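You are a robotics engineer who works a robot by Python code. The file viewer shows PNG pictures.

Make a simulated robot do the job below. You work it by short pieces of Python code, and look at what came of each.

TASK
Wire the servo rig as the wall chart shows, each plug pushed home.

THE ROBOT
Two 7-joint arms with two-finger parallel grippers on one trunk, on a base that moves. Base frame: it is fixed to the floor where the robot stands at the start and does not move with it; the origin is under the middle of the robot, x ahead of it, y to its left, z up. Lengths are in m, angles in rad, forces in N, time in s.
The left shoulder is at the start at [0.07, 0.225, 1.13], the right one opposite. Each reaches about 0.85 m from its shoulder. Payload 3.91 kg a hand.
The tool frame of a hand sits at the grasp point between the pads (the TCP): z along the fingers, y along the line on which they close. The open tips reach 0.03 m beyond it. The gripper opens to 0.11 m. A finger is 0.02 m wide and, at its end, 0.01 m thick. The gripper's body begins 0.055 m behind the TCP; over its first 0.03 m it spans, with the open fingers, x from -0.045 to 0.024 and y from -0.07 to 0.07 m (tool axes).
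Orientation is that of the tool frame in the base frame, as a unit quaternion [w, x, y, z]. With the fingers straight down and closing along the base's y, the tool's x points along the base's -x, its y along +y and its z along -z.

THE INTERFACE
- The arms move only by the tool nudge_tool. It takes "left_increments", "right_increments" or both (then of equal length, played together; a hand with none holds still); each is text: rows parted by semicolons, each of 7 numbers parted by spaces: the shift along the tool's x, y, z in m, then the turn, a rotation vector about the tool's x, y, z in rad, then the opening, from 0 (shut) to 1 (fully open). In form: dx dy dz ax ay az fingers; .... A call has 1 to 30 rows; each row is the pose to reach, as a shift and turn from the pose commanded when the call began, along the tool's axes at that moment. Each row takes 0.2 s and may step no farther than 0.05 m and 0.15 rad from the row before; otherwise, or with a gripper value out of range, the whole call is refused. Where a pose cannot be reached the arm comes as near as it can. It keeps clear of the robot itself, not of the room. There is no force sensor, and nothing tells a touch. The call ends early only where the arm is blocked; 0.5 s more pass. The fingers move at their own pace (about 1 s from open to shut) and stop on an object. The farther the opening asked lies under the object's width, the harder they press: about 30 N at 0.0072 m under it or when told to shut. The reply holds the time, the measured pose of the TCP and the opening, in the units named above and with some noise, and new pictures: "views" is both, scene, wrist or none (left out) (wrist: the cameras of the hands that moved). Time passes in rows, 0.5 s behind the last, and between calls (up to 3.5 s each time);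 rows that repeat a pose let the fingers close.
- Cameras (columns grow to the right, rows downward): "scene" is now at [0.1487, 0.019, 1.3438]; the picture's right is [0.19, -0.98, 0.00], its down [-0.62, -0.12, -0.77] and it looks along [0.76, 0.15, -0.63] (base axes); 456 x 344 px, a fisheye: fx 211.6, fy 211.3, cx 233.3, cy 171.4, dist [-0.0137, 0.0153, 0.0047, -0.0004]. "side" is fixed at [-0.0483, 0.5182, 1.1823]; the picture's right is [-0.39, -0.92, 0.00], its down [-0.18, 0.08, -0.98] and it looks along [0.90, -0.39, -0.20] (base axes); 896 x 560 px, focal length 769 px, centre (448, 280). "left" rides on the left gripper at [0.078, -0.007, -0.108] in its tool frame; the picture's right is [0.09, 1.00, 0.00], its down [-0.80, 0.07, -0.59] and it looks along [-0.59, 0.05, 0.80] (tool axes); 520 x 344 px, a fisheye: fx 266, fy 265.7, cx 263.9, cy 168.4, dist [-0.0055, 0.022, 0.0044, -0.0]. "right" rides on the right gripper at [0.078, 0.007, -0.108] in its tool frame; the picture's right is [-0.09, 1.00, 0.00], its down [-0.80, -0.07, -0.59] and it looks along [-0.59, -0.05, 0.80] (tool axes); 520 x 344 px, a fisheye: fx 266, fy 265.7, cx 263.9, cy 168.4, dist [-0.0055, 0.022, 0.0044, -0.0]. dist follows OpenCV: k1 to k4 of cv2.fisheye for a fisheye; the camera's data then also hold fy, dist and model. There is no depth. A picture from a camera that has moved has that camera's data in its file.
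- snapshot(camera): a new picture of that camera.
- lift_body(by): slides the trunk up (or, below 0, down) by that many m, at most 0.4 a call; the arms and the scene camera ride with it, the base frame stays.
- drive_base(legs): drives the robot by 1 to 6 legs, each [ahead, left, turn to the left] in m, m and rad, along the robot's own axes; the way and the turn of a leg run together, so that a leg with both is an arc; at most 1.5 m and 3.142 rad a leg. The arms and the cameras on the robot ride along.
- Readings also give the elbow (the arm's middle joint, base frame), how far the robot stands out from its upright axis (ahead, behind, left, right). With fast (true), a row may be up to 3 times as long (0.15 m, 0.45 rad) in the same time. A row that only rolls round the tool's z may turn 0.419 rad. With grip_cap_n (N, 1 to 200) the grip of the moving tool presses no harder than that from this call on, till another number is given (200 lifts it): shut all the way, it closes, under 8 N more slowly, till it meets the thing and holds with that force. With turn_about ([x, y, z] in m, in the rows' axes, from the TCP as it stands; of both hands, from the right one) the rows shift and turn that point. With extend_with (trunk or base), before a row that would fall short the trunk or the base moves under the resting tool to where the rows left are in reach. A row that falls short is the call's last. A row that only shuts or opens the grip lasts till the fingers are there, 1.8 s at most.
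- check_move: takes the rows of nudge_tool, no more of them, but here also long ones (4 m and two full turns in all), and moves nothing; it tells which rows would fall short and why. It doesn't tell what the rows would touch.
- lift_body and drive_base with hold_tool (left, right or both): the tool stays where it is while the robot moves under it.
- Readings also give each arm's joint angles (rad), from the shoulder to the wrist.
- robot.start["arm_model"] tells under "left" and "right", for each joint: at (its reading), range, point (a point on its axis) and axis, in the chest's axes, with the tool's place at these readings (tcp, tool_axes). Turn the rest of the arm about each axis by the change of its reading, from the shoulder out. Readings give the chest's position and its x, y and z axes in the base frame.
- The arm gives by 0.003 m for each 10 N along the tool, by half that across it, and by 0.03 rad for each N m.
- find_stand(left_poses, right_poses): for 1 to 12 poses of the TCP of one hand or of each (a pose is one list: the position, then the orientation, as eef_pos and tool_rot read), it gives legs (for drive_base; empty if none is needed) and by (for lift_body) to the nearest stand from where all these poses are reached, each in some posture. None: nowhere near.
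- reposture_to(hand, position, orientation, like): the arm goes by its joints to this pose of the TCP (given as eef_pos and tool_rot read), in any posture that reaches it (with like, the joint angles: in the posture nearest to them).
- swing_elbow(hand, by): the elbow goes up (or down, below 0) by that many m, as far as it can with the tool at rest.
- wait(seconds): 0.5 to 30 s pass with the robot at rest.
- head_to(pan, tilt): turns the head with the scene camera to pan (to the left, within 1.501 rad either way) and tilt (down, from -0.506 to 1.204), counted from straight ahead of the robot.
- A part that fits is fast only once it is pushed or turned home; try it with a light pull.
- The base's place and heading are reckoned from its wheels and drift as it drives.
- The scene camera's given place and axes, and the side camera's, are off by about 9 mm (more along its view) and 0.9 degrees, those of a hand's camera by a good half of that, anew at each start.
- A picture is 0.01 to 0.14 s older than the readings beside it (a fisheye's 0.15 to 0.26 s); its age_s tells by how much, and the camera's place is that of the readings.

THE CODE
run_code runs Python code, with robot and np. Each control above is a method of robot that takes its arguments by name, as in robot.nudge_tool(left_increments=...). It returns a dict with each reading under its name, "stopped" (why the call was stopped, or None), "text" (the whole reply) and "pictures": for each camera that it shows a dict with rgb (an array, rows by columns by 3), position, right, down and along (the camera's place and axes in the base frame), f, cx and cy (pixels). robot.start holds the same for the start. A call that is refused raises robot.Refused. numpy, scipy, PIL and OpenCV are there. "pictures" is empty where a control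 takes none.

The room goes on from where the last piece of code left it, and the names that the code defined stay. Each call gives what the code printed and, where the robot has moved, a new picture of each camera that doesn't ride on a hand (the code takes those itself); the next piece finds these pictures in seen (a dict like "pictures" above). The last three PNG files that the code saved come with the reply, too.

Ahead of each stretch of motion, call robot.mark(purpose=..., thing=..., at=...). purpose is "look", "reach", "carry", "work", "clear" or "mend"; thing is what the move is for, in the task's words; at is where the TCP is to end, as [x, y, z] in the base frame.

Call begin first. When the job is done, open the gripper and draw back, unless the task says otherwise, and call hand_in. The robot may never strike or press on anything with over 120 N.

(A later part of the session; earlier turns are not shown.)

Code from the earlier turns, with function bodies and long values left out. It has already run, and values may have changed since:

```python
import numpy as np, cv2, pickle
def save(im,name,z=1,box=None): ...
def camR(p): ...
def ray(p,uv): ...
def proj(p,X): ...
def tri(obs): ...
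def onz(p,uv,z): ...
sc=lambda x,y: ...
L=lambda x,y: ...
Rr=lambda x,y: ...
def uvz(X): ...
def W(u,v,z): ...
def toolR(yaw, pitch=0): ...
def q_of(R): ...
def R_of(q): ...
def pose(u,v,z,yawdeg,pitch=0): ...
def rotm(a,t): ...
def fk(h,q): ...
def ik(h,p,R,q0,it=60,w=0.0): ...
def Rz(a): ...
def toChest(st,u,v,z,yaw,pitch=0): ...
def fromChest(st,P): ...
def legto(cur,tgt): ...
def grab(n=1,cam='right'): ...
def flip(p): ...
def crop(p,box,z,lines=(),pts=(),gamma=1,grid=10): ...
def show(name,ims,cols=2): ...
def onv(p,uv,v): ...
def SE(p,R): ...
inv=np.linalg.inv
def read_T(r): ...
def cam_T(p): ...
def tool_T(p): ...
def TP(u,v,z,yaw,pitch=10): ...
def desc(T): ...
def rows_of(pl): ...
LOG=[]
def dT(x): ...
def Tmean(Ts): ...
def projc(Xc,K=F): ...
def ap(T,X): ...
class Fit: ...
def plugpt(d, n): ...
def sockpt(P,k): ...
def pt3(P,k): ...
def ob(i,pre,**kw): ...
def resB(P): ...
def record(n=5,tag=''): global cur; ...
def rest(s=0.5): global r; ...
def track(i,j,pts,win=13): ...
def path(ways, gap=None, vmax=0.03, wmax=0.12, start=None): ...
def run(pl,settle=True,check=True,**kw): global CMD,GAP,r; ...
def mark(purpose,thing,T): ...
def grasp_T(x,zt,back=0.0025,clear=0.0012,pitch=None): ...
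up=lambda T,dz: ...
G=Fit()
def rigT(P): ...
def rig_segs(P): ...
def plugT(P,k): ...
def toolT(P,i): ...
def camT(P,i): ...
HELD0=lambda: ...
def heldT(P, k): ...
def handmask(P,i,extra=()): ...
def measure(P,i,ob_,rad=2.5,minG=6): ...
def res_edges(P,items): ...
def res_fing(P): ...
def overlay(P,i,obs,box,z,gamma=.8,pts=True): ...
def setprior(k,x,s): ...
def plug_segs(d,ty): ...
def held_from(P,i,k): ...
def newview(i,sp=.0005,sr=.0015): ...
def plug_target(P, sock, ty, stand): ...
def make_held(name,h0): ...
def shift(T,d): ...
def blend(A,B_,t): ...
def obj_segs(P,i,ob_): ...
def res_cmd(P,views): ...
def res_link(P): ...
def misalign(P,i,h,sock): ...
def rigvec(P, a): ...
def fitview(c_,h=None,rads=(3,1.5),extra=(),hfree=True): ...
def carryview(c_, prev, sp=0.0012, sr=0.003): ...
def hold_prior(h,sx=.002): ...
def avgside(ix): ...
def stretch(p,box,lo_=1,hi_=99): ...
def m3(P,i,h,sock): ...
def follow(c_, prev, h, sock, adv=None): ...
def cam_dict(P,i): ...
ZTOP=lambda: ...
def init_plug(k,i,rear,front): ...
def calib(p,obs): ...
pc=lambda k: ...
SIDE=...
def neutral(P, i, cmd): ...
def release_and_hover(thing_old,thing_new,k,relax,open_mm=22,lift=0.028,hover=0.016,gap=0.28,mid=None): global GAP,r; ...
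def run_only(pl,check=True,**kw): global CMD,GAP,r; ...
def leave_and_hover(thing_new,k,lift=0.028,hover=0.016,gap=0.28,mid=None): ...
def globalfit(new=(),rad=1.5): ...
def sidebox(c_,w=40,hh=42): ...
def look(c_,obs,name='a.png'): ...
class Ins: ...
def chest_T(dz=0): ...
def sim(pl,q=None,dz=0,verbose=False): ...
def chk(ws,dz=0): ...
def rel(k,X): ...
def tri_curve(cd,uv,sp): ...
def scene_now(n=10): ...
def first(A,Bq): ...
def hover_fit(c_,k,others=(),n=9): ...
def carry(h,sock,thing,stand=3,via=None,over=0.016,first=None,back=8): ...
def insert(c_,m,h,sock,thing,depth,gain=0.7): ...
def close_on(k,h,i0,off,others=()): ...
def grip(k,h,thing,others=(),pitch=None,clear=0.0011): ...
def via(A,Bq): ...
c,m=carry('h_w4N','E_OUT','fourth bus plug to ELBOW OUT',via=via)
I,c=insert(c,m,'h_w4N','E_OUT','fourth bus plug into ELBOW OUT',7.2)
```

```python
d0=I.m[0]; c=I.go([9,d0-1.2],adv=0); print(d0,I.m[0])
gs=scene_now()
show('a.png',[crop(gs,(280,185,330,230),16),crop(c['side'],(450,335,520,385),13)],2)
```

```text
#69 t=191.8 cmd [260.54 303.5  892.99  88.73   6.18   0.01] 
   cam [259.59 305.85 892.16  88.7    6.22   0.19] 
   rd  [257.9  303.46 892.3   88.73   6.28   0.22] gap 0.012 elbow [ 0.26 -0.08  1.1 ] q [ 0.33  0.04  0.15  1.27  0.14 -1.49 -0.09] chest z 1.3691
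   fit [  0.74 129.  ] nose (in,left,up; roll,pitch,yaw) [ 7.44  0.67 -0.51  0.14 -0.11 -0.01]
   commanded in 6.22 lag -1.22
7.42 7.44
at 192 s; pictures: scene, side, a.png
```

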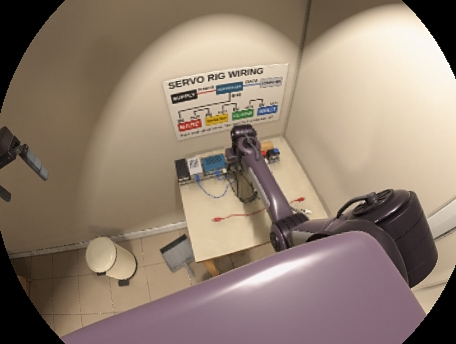

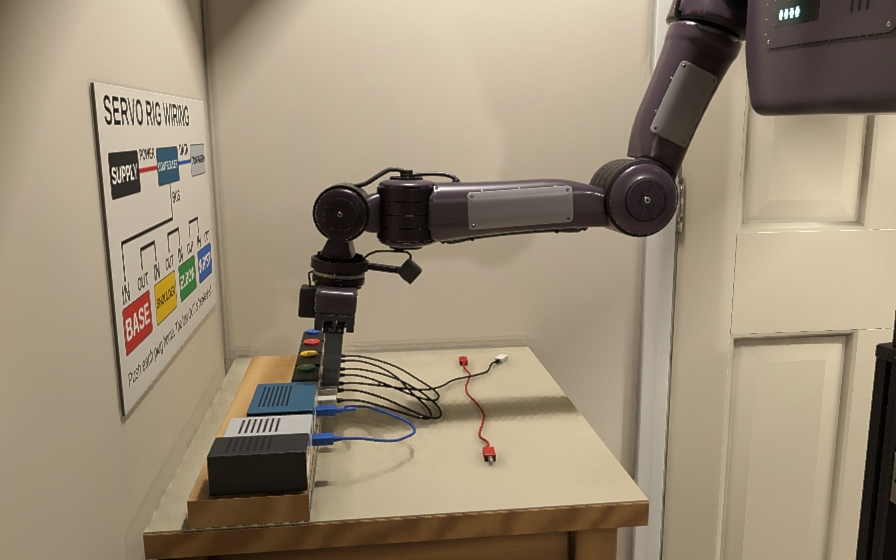

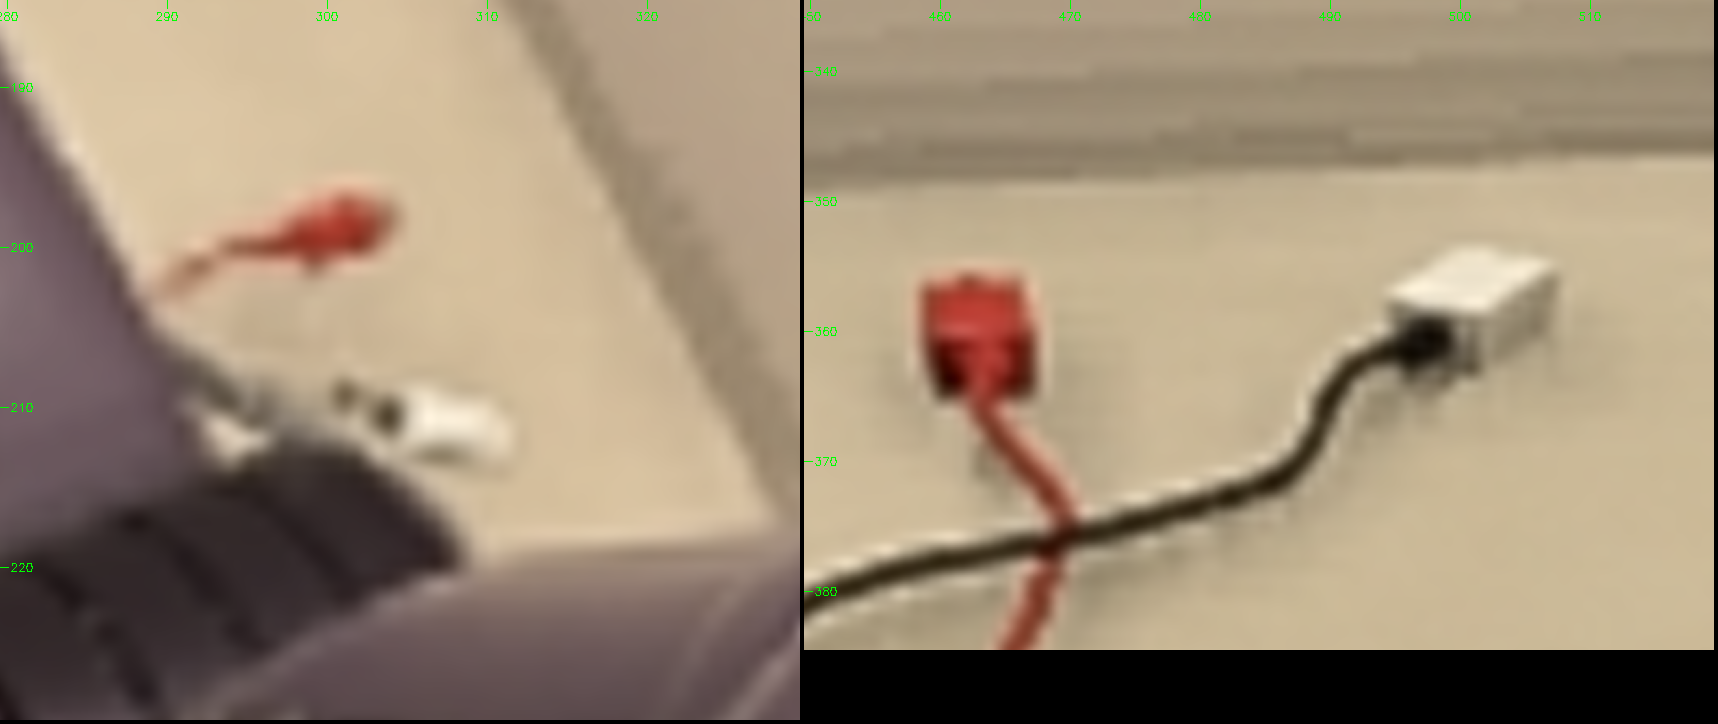

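```python
zt_=ZTOP()
P=[onz(SIDE,p,zt_) for p in [(494.3,357.3),(500.8,358.8),(507.3,355.0),(501.0,353.5)]]
print(np.round(P,4), np.mean(P,0))
print('red ref side',onz(SIDE,(462.6,358.2),zt_+0.0005),G.v.get('redF'))
print('scene', onz(gs,(307.3,210.8),zt_-0.002), onz(gs,(303.6,210.3),zt_-0.004),onz(gs,(311,211.9),zt_-0.004), 'red',onz(gs,(300.5,198.6),zt_-0.002))
print([ (k,np.round(G.v[k],4),np.degrees(G.v[k][2]).round(1)) for k in G.v if k[0] in 'wrb' and len(G.v[k])==3])
print([ (l['i'], np.round(l.get('q',0),2)) for l in LOG[-14:]] if isinstance(LOG[-1],dict) else '')
```

```text
[[0.4534 0.0598 0.8272]
 [0.4438 0.0515 0.8272]
 [0.4616 0.0375 0.8272]
 [0.4714 0.0455 0.8272]] [0.4575 0.0486 0.8272]
red ref side [0.4563 0.1091 0.8277] [ 0.4595  0.1083 -0.0719]
scene [0.4606 0.0491 0.8252] [0.4478 0.0573 0.8232] [0.4743 0.0397 0.8232] red [0.4589 0.109  0.8252]
[('rig', array([ 0.3205, -0.0184,  0.8649]), np.float64(49.6)), ('blueN', array([0.1453, 0.2575, 3.1429]), np.float64(180.1)), ('w1N', array([0.1549, 0.2021, 3.129 ]), np.float64(179.3)), ('w2N', array([0.0876, 0.1737, 3.1317]), np.float64(179.4)), ('redN', array([0.1125, 0.1327, 3.081 ]), np.float64(176.5)), ('w3N', array([0.1095, 0.0888, 3.086 ]), np.float64(176.8)), ('w1F', array([ 0.501 ,  0.1959, -0.0018]), np.float64(-0.1)), ('w2F', array([ 0.4348,  0.1677, -0.0149]), np.float64(-0.9)), ('redF', array([ 0.4595,  0.1083, -0.0719]), np.float64(-4.1)), ('w3F', array([ 0.4562,  0.0684, -0.0499]), np.float64(-2.9)), ('w4F', array([ 0.4892,  0.0277, -0.0244]), np.float64(-1.4)), ('blueF', array([0.3727, 0.2455, 0.2093]), np.float64(12.0)), ('w4N', array([0.1432, 0.0408, 3.1033]), np.float64(177.8)), ('w1Nb', array([ 0.1548,  0.183 , -2.9805]), np.float64(-170.8)), ('w2Nb', array([0.0881, 0.173 , 3.0927]), np.float64(177.2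)), ('w1Fb', array([0.4801, 0.2079, 0.0713]), np.float64(4.1)), ('w2Fb', array([0.4303, 0.1678, 0.0002]), np.float64(0.0)), ('w2Nc', array([ 0.1018,  0.1643, -3.0687]), np.float64(-175.8)), ('w3Nb', array([0.1095, 0.0888, 3.0898]), np.float64(177.0)), ('w3Fb', array([ 0.4518,  0.0705, -0.3858]), np.float64(-22.1)), ('w4Nb', array([0.1427, 0.0406, 3.1069]), np.float64(178.0))]
[(56, array([ 0.36,  0.03,  0.09,  1.22,  0.19, -1.49, -0.08])), (57, array([ 0.34,  0.02,  0.09,  1.26,  0.2 , -1.48, -0.08])), (58, array([-0.17,  0.04,  0.42,  1.71,  0.99, -1.58,  0.72])), (59, array([-0.14,  0.  ,  0.46,  1.66,  0.97, -1.52,  0.71])), (60, array([ 0.3 ,  0.07,  0.28,  1.3 ,  0.14, -1.51, -0.22])), (61, array([ 0.33,  0.08,  0.27,  1.26,  0.14, -1.5 , -0.22])), (62, array([ 0.35,  0.08,  0.26,  1.23,  0.14, -1.5 , -0.22])), (63, array([ 0.33,  0.08,  0.27,  1.26,  0.14, -1.5 , -0.22])), (64, array([-0.42, -0.08, -0.  ,  1.95, -0.49, -1.51, -0.89])), (65, array([-0.4 , -0.05, -0.02,  1.9 , -0.48, -1.46, -0.87])), (66, array([ 0.3 ,  0.04,  0.14,  1.31,  0.15, -1.5 , -0.09])), (67, array([ 0.33,  0.04,  0.14,  1.27,  0.15, -1.49, -0.09])), (68, array([ 0.35,  0.04,  0.15,  1.23,  0.14, -1.49, -0.09])), (69, array([ 0.33,  0.04,  0.15,  1.27,  0.14, -1.49, -0.09]))]
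at 192 s; pictures: none, as the robot has not moved
```

```python
G.add('w4Fb',[0.4608,0.0484,np.radians(-35)],[.004,.003,.3])
I.release(16.5)
c=leave_and_hover('fourth bus cable, second plug','w4Fb',hover=0.016,gap=0.25,mid=0.892); hover_fit(c,'w4Fb',others=['redF'])
```

```text
gap 0.017
#70 t=198.3 cmd [457.22  52.17 867.07 -35.     6.    -0.  ] 
   cam [457.93  51.96 867.93 -35.15   5.92  -0.07] 
   rd  [456.26  51.86 866.8  -34.89   5.89  -0.12] gap 0.0282 elbow [ 0.3  -0.23  1.07] q [-0.19  0.06  0.43  1.7   1.14 -1.62  0.81] chest z 1.3708
   view [0, 36] tool [456.89  51.85 866.61 -35.02   5.92  -0.1 ] plug [460.81  48.89] -35.8 n 36 rms 1.22
at 198 s; pictures: scene, side, a.png, b.png
```

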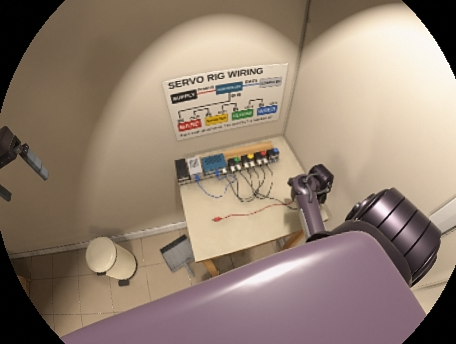

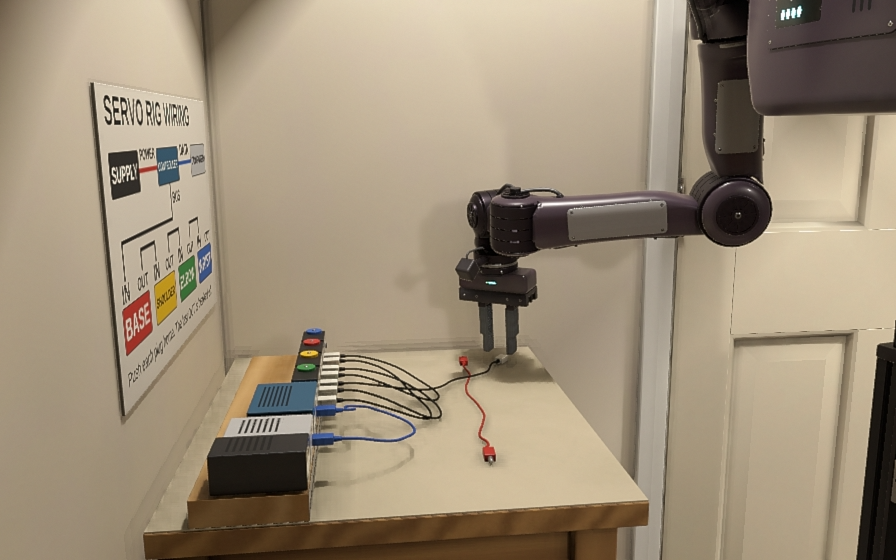

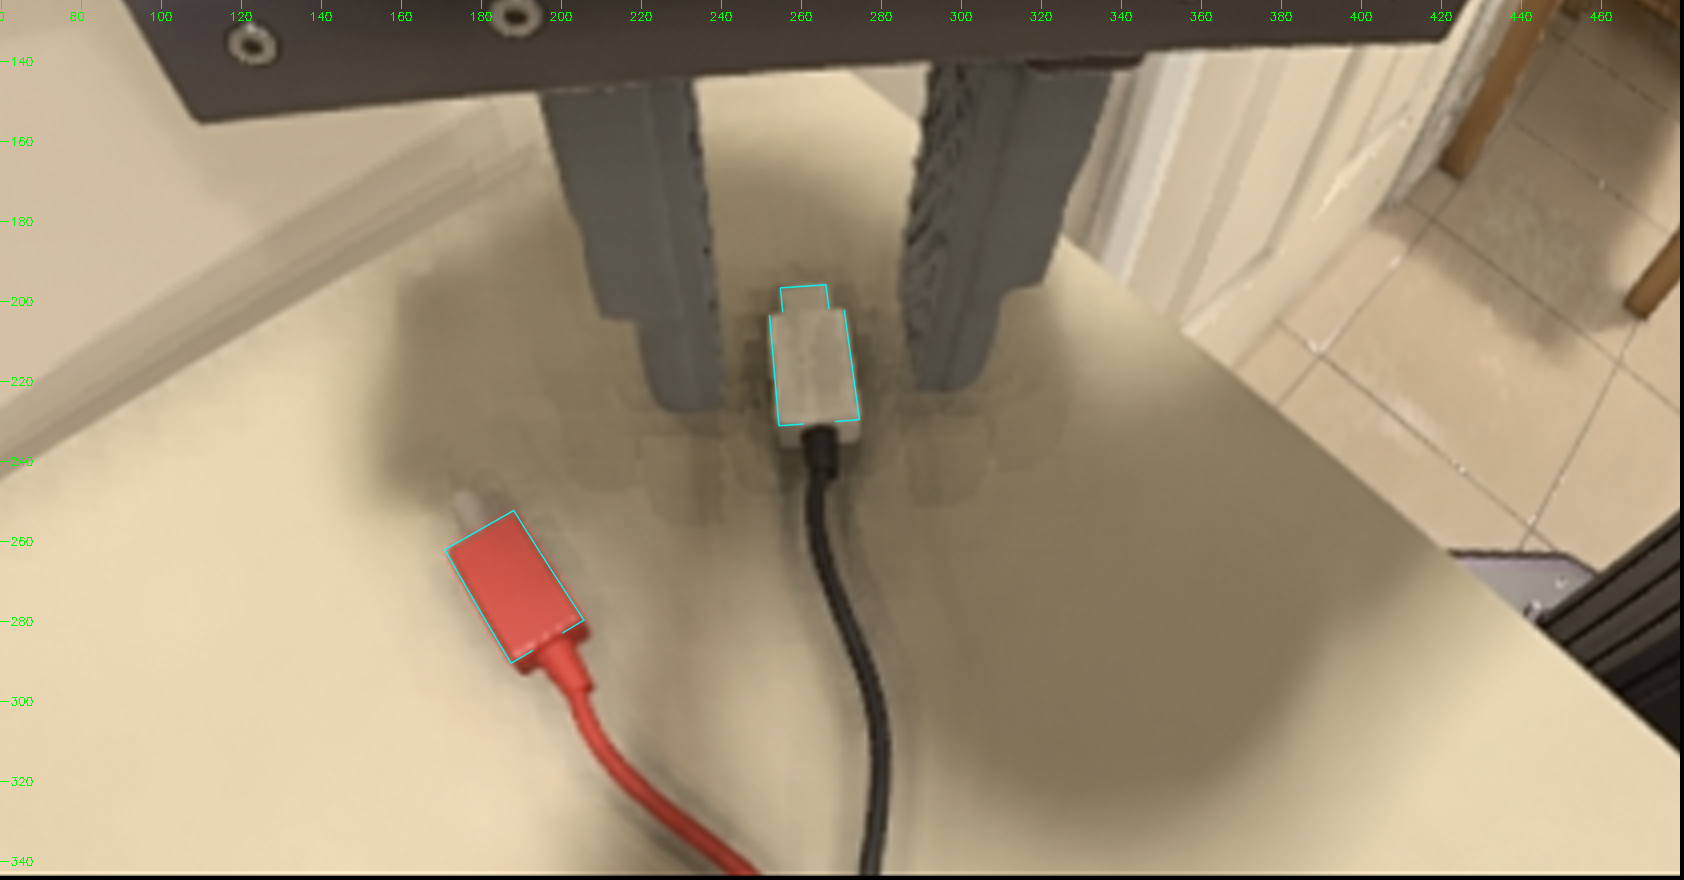

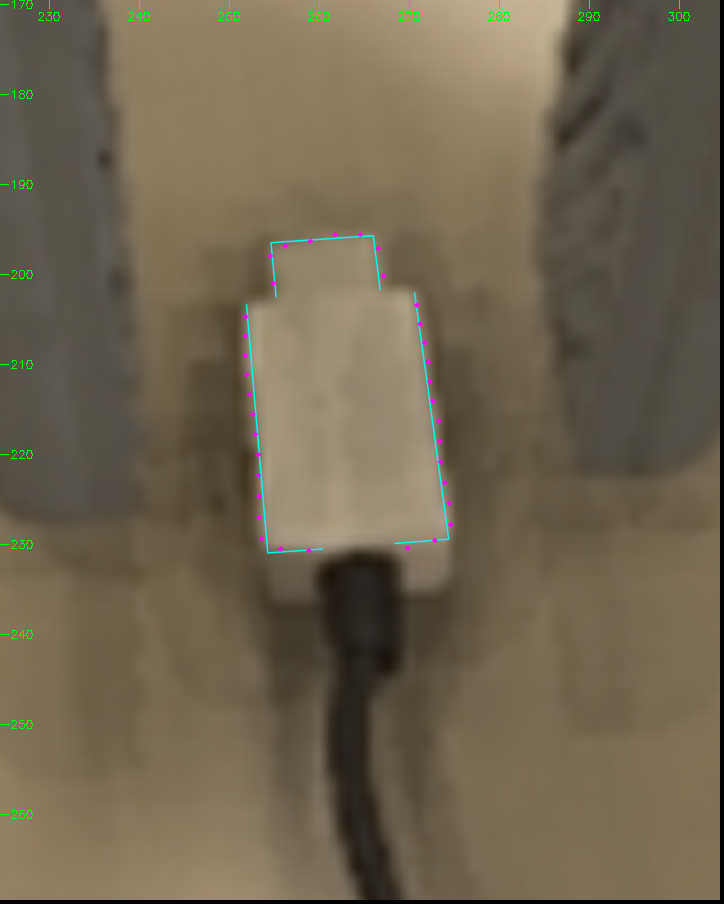

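```python
c=grip('w4Fb','h_w4F','fourth bus cable, second plug',others=['redF'])
```

```text
#71 t=200.7 cmd [457.14  52.62 851.3  -35.77   6.    -0.  ] 
   cam [456.31  52.07 851.16 -35.52   6.    -0.1 ] 
   rd  [455.24  52.5  851.7  -35.56   5.9   -0.08] gap 0.0116 elbow [ 0.28 -0.22  1.07] q [-0.15  0.    0.48  1.66  1.11 -1.54  0.78] chest z 1.3708
   tool [455.7   51.84 851.07 -35.53   5.96  -0.11] n 40 plug in tool [-2.96  0.62 28.27  1.91 -0.73 -4.25]
   held [-3.15  0.27 28.26  0.02 -0.52  2.23]
at 201 s; pictures: scene, side, c.png
```

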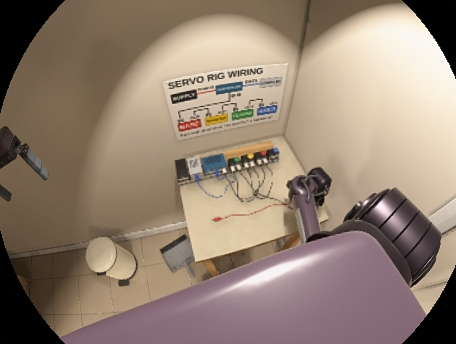

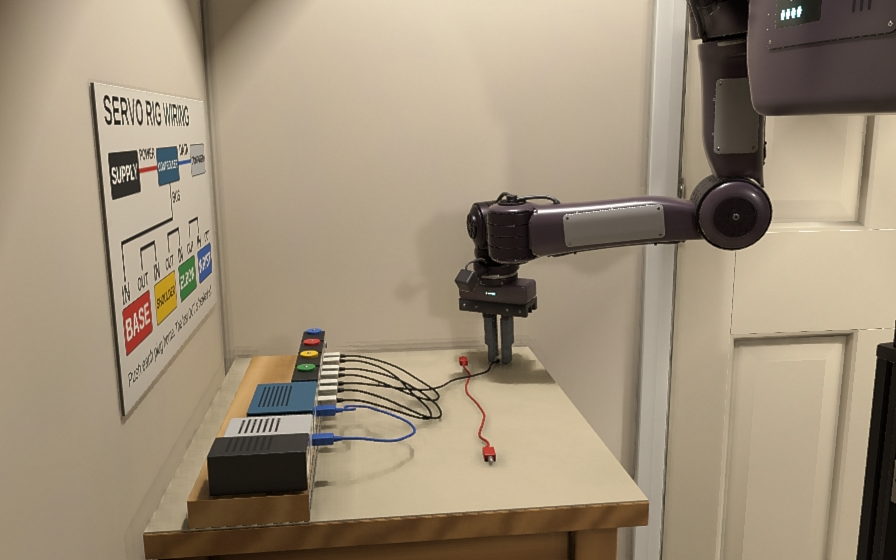

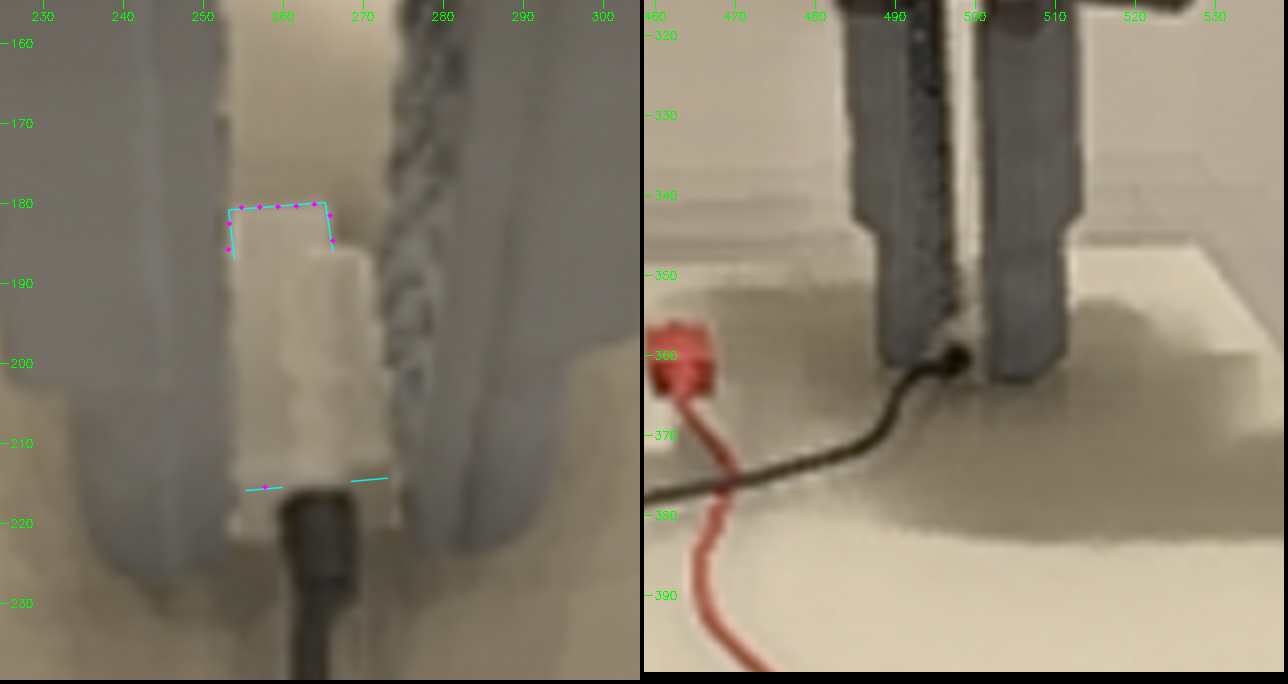

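```python
def via(A,Bq):
    w=blend(A,Bq,.9); w[:3,3]=[Bq[0,3]+.008,0.252,Bq[2,3]+0.017]; return [w]
c,m=carry('h_w4F','W_IN','fourth bus plug to WRIST IN',via=via); look(c,['rig','h_w4F'])
```

```text
#72 t=206.3 cmd [410.98 291.15 892.    88.82   5.97  -0.  ] 
   cam [409.97 291.73 891.27  88.61   5.83   0.04] 
   rd  [407.77 290.84 891.9   88.65   5.8    0.15] gap 0.0116 elbow [ 0.3  -0.07  1.1 ] q [ 0.35  0.14  0.48  1.22  0.1  -1.49 -0.38] chest z 1.37
   fit [ 0.64 80.  ] held [-3.16  0.22 28.26  0.21 -0.62  1.11] 
   nose (in,left,up; roll,pitch,yaw) [-2.31  0.91 -0.68  0.14  0.16 -0.19]
at 206 s; pictures: scene, side, a.png, b.png
```

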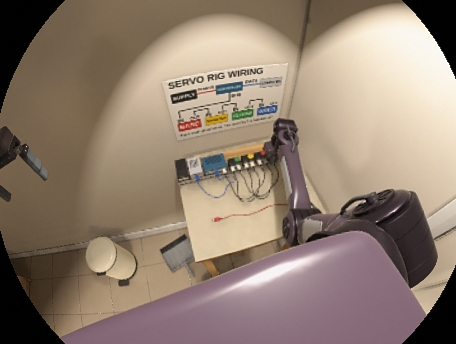

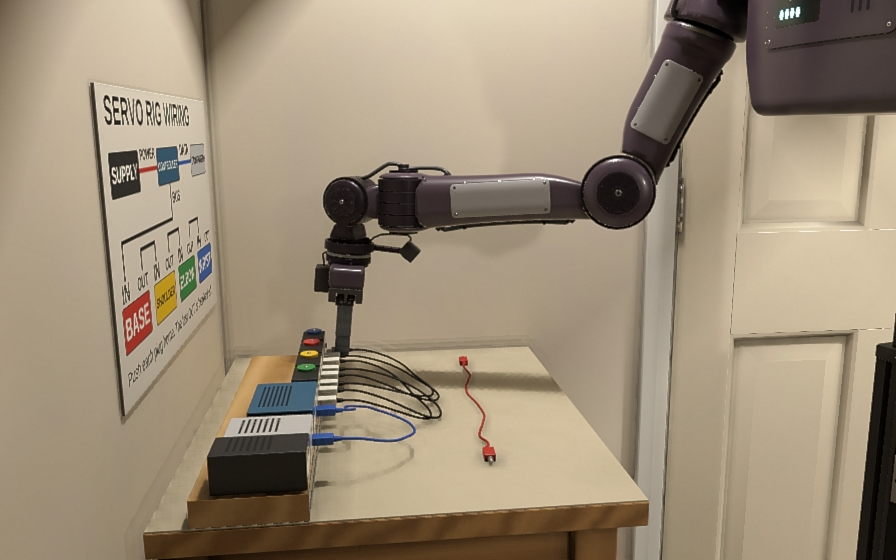

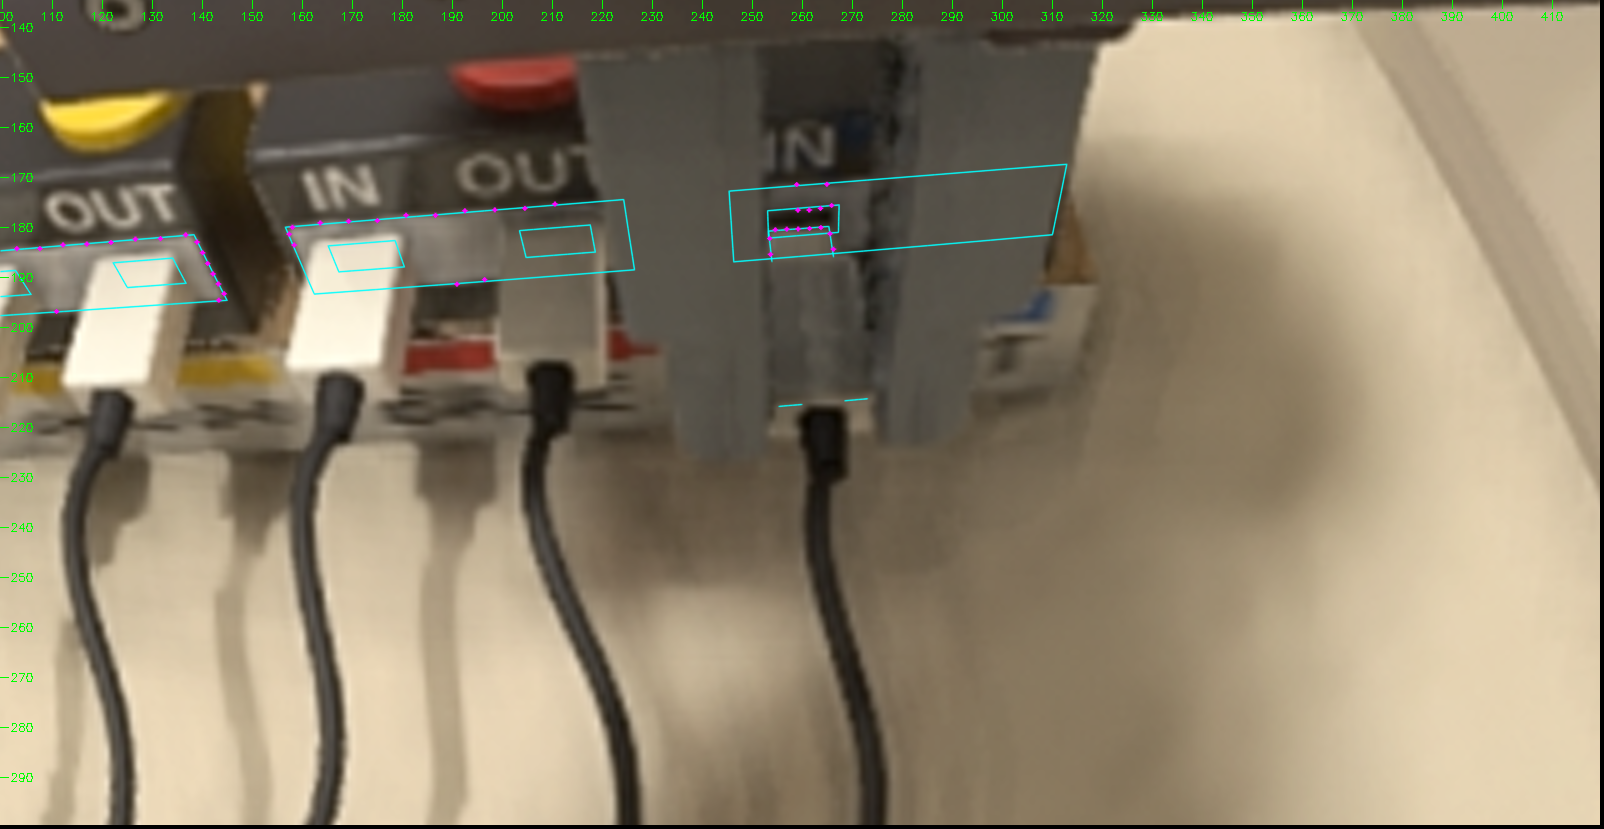

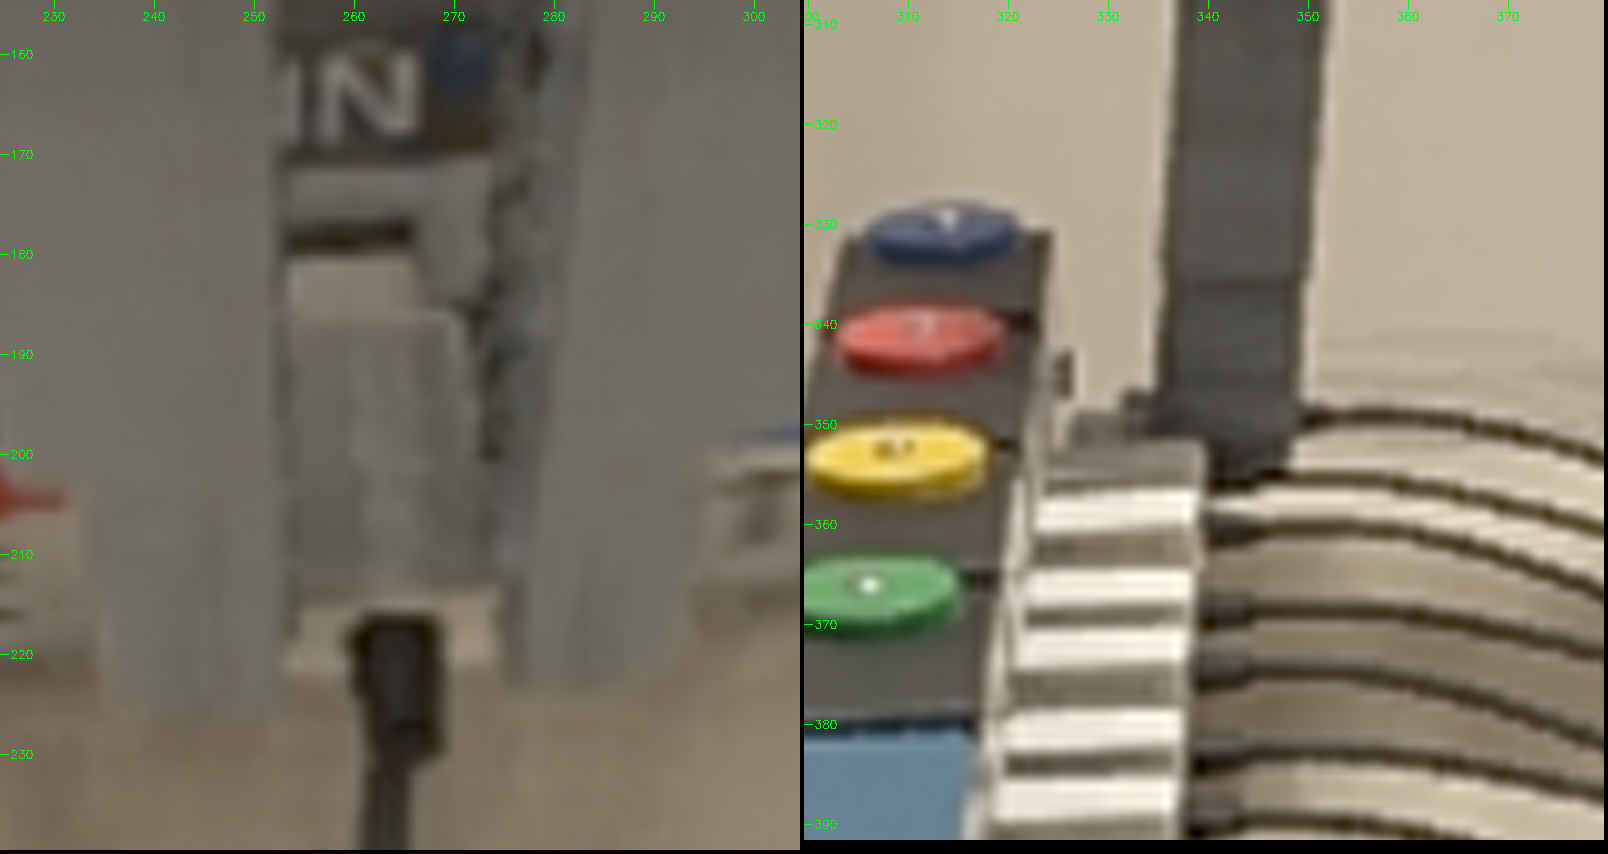

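```python
I,c=insert(c,m,'h_w4F','W_IN','fourth bus plug into WRIST IN',7.2)
```

```text
#73 t=208.3 cmd [411.7  299.45 892.44  88.82   5.97  -0.  ] 
   cam [410.62 297.6  893.07  88.67   5.45   0.15] 
   rd  [409.16 295.09 891.4   88.66   5.29   0.23] gap 0.0116 elbow [ 0.29 -0.06  1.1 ] q [ 0.38  0.15  0.47  1.17  0.09 -1.48 -0.38] chest z 1.3698
   fit [ 0.7 65. ] nose (in,left,up; roll,pitch,yaw) [ 2.69  0.62 -0.3   0.32  0.59 -0.16]
   commanded in 6 lag 3.31
#74 t=209.6 cmd [411.82 306.15 892.44  88.82   5.97  -0.  ] 
   cam [410.55 300.13 893.2   88.59   4.94   0.21] 
   rd  [408.48 299.99 892.2   88.49   4.9    0.1 ] gap 0.0116 elbow [ 0.3  -0.06  1.1 ] q [ 0.4   0.16  0.46  1.14  0.1  -1.48 -0.37] chest z 1.37
   fit [ 0.82 63.  ] nose (in,left,up; roll,pitch,yaw) [ 6.76  0.49 -0.09  0.3   1.05 -0.3 ]
   commanded in 12.7 lag 5.94
at 210 s; pictures: scene, side, a.png, b.png
```

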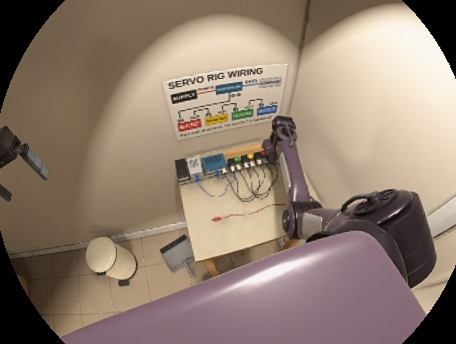

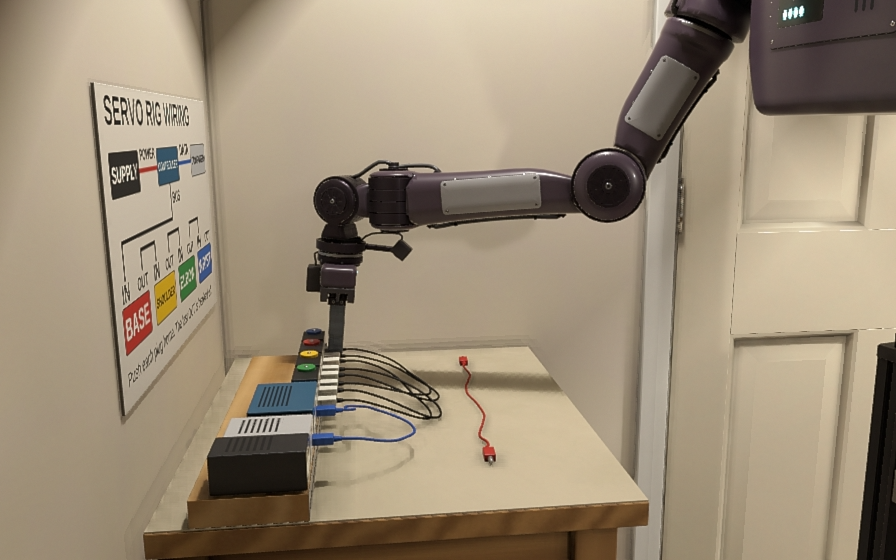

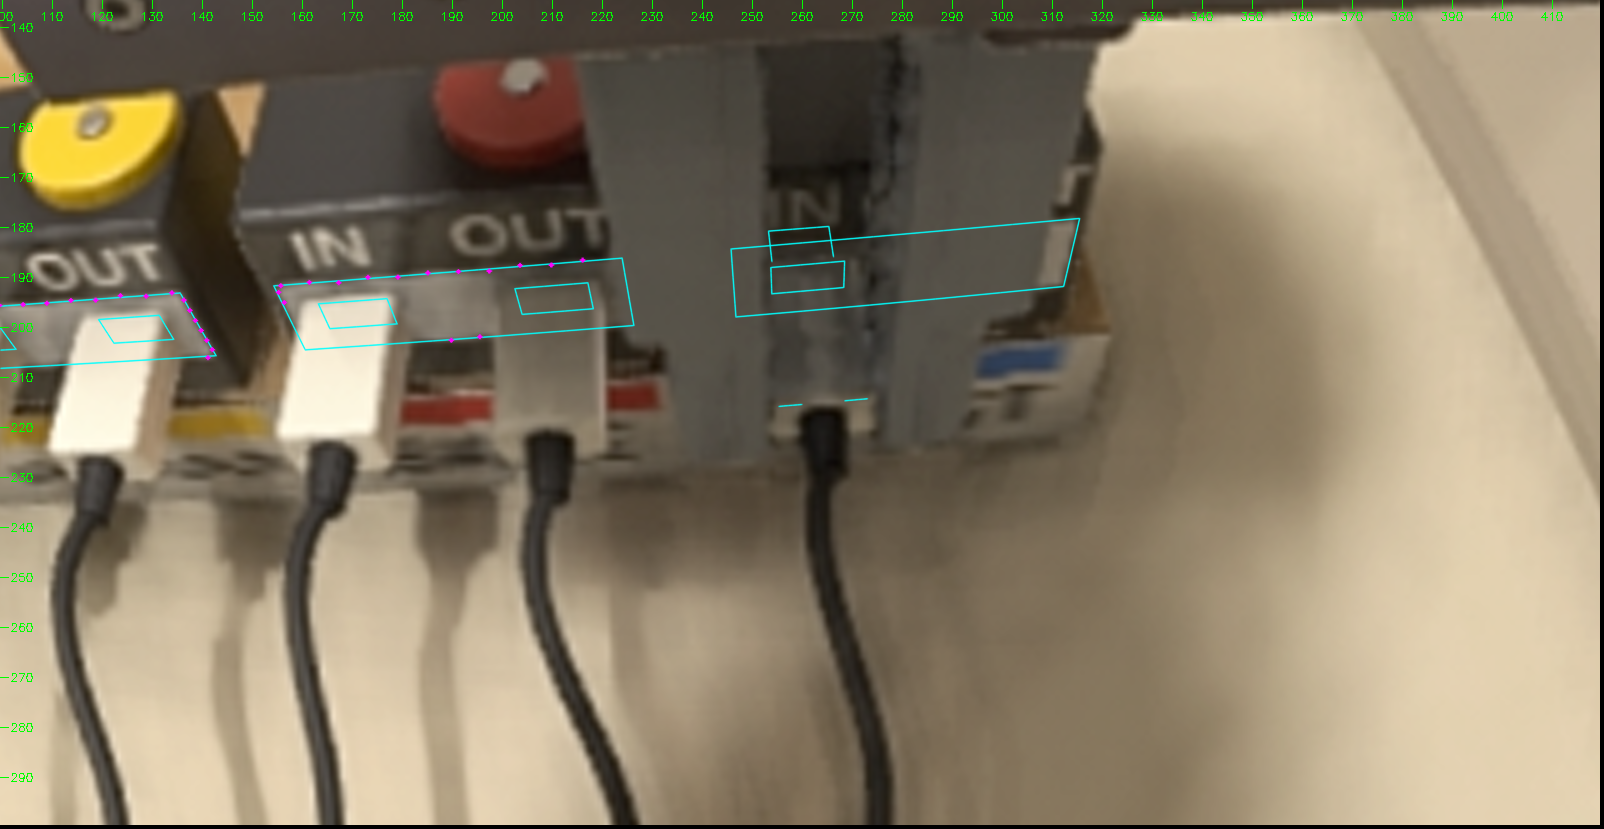

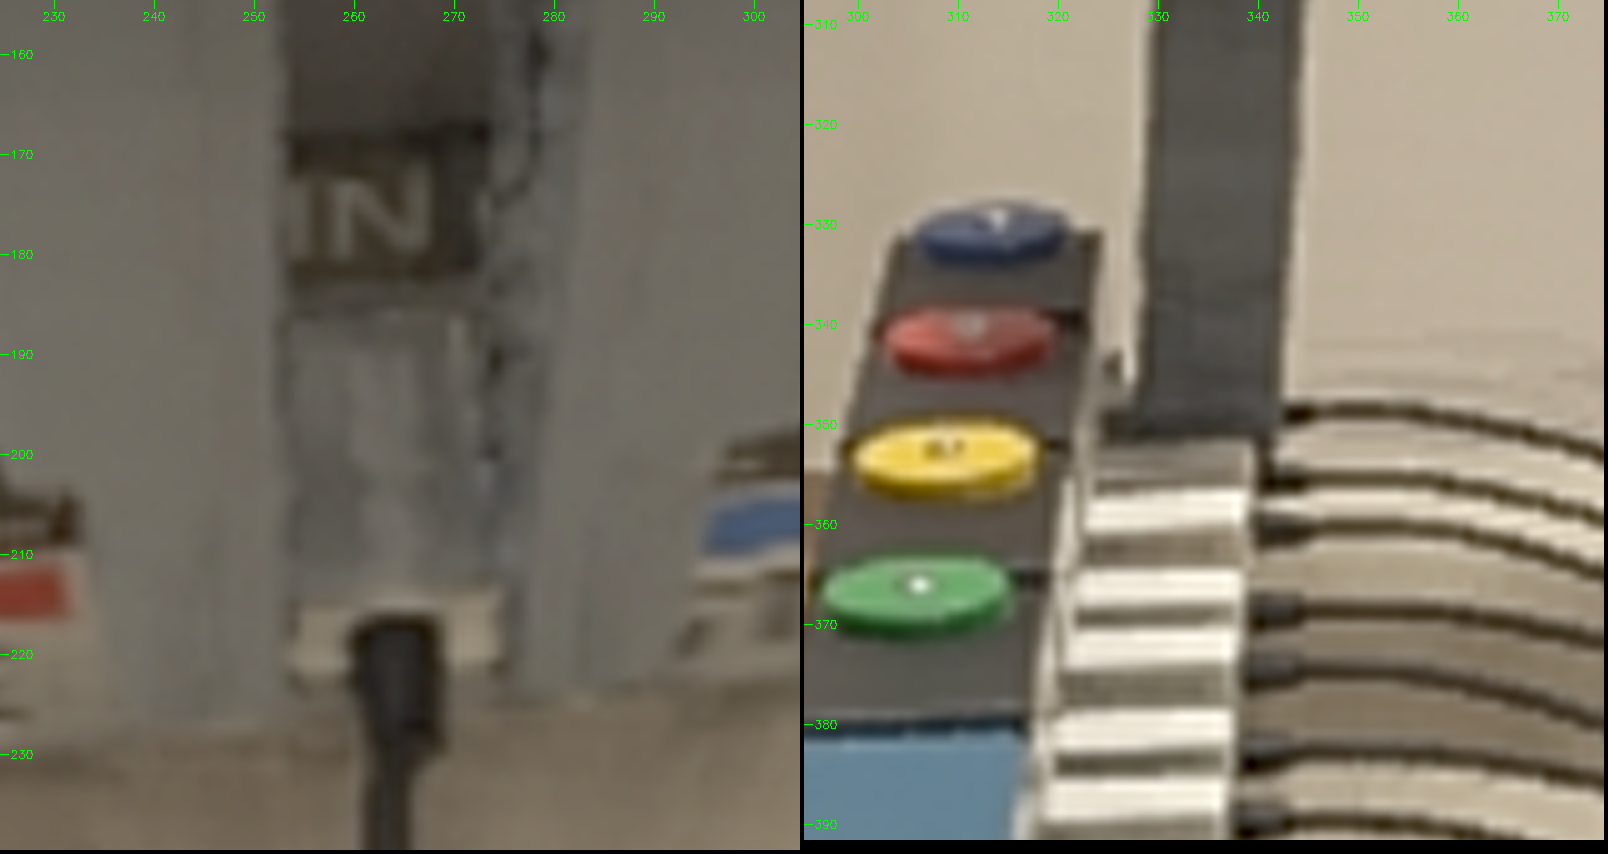

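```python
d0=I.m[0]; c=I.go([9,d0-1.2],adv=0); print(d0,I.m[0])
print({k:np.round(G.v[k]*1000,2) for k in G.v if k.startswith('dim')})
print([k for k in G.v if not k.startswith('v')])
```

```text
#75 t=211.0 cmd [411.69 299.01 892.44  88.82   5.97  -0.  ] 
   cam [410.76 299.3  891.94  88.77   6.07   0.14] 
   rd  [408.52 299.48 891.8   88.73   6.03   0.26] gap 0.0116 elbow [ 0.29 -0.06  1.1 ] q [ 0.37  0.15  0.47  1.18  0.09 -1.48 -0.38] chest z 1.3697
   fit [ 0.76 62.  ] nose (in,left,up; roll,pitch,yaw) [ 6.87  0.54 -0.18  0.28 -0.09 -0.05]
   commanded in 5.56 lag -1.31
6.76 6.87
{'dim_w': array([21.72, 12.67,  8.06,  7.27,  7.97,  3.95]), 'dim_b': array([21.41, 13.07,  7.98,  6.5 ,  8.5 ,  2.5 ]), 'dim_r': array([21.47, 12.33,  7.97,  8.  ,  5.  ,  5.  ])}
['mount', 'zt', 'rig', 'dim_w', 'dim_b', 'dim_r', 'SUP', 'PC_DATA', 'C_POW', 'C_DATA', 'C_BUS', 'E_IN', 'E_OUT', 'S_IN', 'S_OUT', 'B_IN', 'B_OUT', 'W_IN', 'blueN', 'w1N', 'w2N', 'redN', 'w3N', 'fing', 'sd_w', 'sd_b', 'sd_r', 'plate', 'W_OUT', 'h_bN', 'E', 'w1F', 'w2F', 'redF', 'w3F', 'w4F', 'blueF', 'w4N', 'h_bF', 'w1Nb', 'w2Nb', 'h_w1N', 'w1Fb', 'h_w1F', 'w2Fb', 'h_w2F', 'w2Nc', 'h_w2N', 'w3Nb', 'h_w3N', 'w3Fb', 'h_w3F', 'w4Nb', 'h_w4N', 'w4Fb', 'h_w4F']
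at 211 s; pictures: scene, side
```

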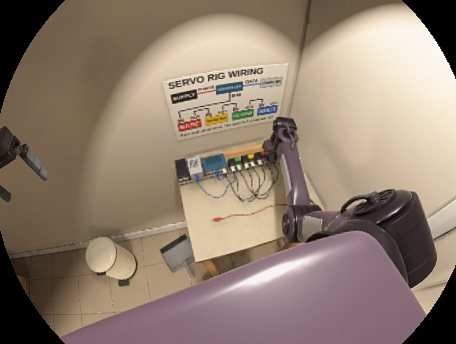

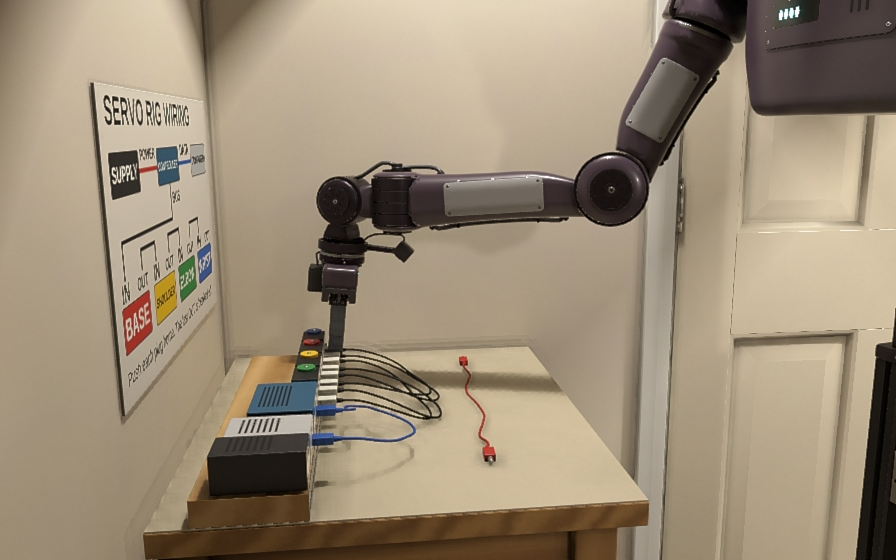

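```python
from PIL import Image
def draw3(img,box,sc,pts,col=(0,255,255)):
    a=np.array(img); 
    for seg in pts:
        q=(np.array(seg)-np.array(box[:2])+.5)*sc
        cv2.polylines(a,[np.round(q).astype(np.int32)],False,col,1,cv2.LINE_AA)
    return a
def red_wire(d):
    l,w,h,nl,r_=d[0]/2,d[1]/2,d[2]/2,d[3],d[4]/2
    S=[[(x,-w,-h),(x,w,-h),(x,w,h),(x,-w,h),(x,-w,-h)] for x in(-l,l)]+[[(-l,a,b),(l,a,b)] for a in(-w,w) for b in(-h,h)]
    t=np.linspace(0,2*np.pi,25)
    S+=[np.c_[np.full(25,l+nl),r_*np.cos(t),r_*np.sin(t)]]+[[(l,a,0),(l+nl,a,0)] for a in(-r_,r_)]
    return [np.array(s,float) for s in S]
ims=[]
for i,k,box in [(64,'redN',(345,148,395,198)),(65,'redN',None),(70,'redF',(160,240,220,300)),(71,'redF',None)]:
    x=G.v[k]; T=SE(np.array([x[0],x[1],G.v['zt'][0]+G.v['dim_r'][2]/2]),Rz(x[2])); Ci=inv(camT(G.v,i))
    W_=[projc(ap(Ci@T,s)) for s in red_wire(G.v['dim_r'])]; ce=projc(ap(Ci@T,np.array([[0.003,0,0]])))[0]
    box=(int(ce[0]-32),int(ce[1]-32),int(ce[0]+32),int(ce[1]+32))
    im=crop(LOG[i],box,7); ims.append(draw3(im,box,7,W_)); 
show('a.png',ims,4)
sd=[l['side'] for l in LOG[66:76]]
avg=dict(sd[0]); avg['rgb']=np.mean([s['rgb'].astype(float) for s in sd],0).astype(np.uint8)
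sd2=[l['side'] for l in LOG[60:64]]; avg2=dict(sd2[0]); avg2['rgb']=np.mean([s['rgb'].astype(float) for s in sd2],0).astype(np.uint8)
show('b.png',[crop(avg,(474,438,504,470),24),crop(avg2,(548,422,578,454),24)],2)
```

```text
at 211 s; pictures: a.png, b.png
```

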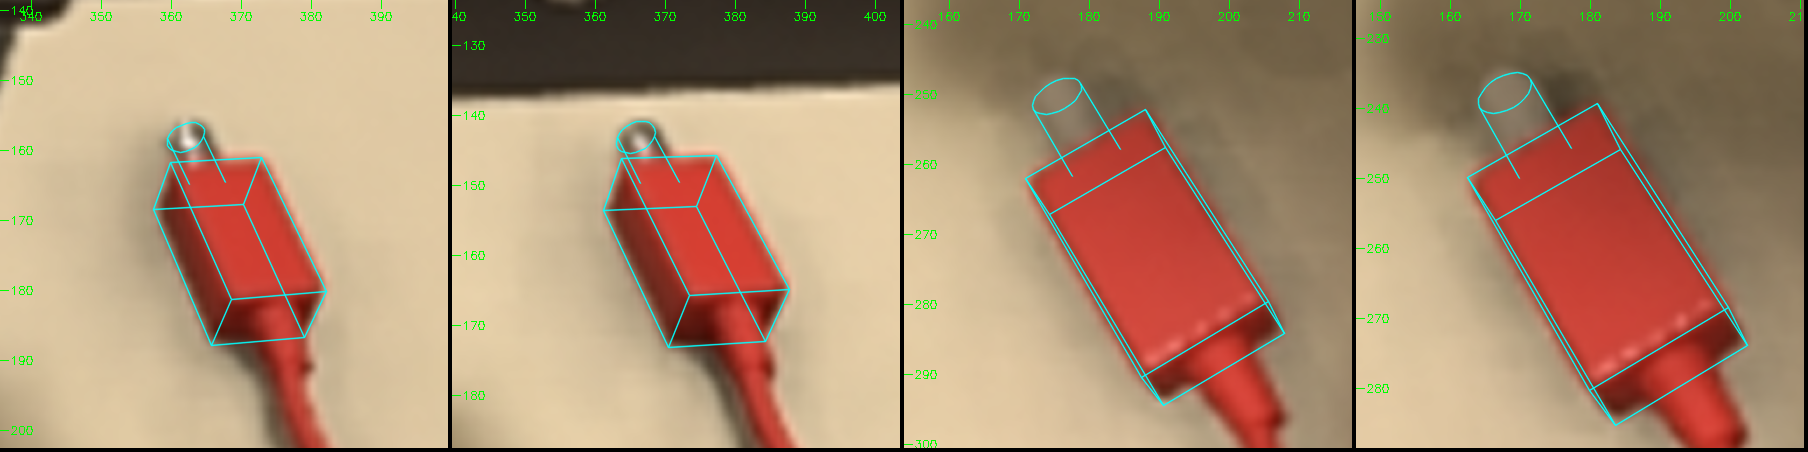

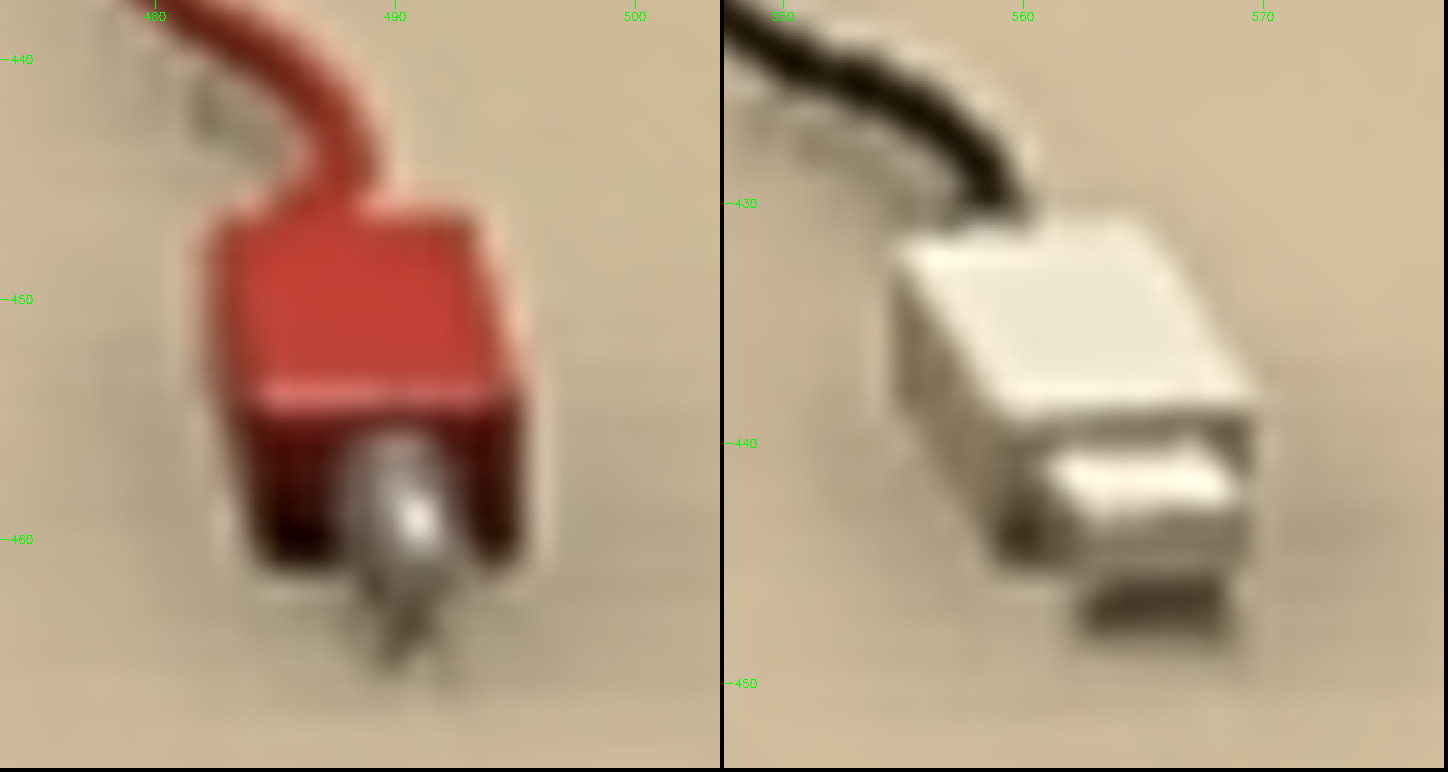

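```python
G.add('rNb',list(G.v['redN'].copy()),[.004,.003,.3])
I.release(20)
c=leave_and_hover('red power cable, first plug','rNb',hover=0.016,gap=0.25,mid=0.893); hover_fit(c,'rNb',others=[])
```

```text
gap 0.0199
#76 t=216.3 cmd [118.61 133.08 867.07 176.53   6.    -0.  ] 
   cam [116.9  133.13 867.35 176.48   6.15   0.17] 
   rd  [117.6  132.72 867.7  176.5    6.16   0.01] gap 0.028 elbow [ 0.24 -0.21  1.07] q [-0.09 -0.09 -0.02  1.67 -0.44 -1.55 -0.87] chest z 1.3703
   view [25] tool [117.02 132.75 867.9  176.52   6.15   0.06] plug [112.86 132.3 ] 176.1 n 34 rms 0.77
at 216 s; pictures: scene, side, a.png, b.png
```

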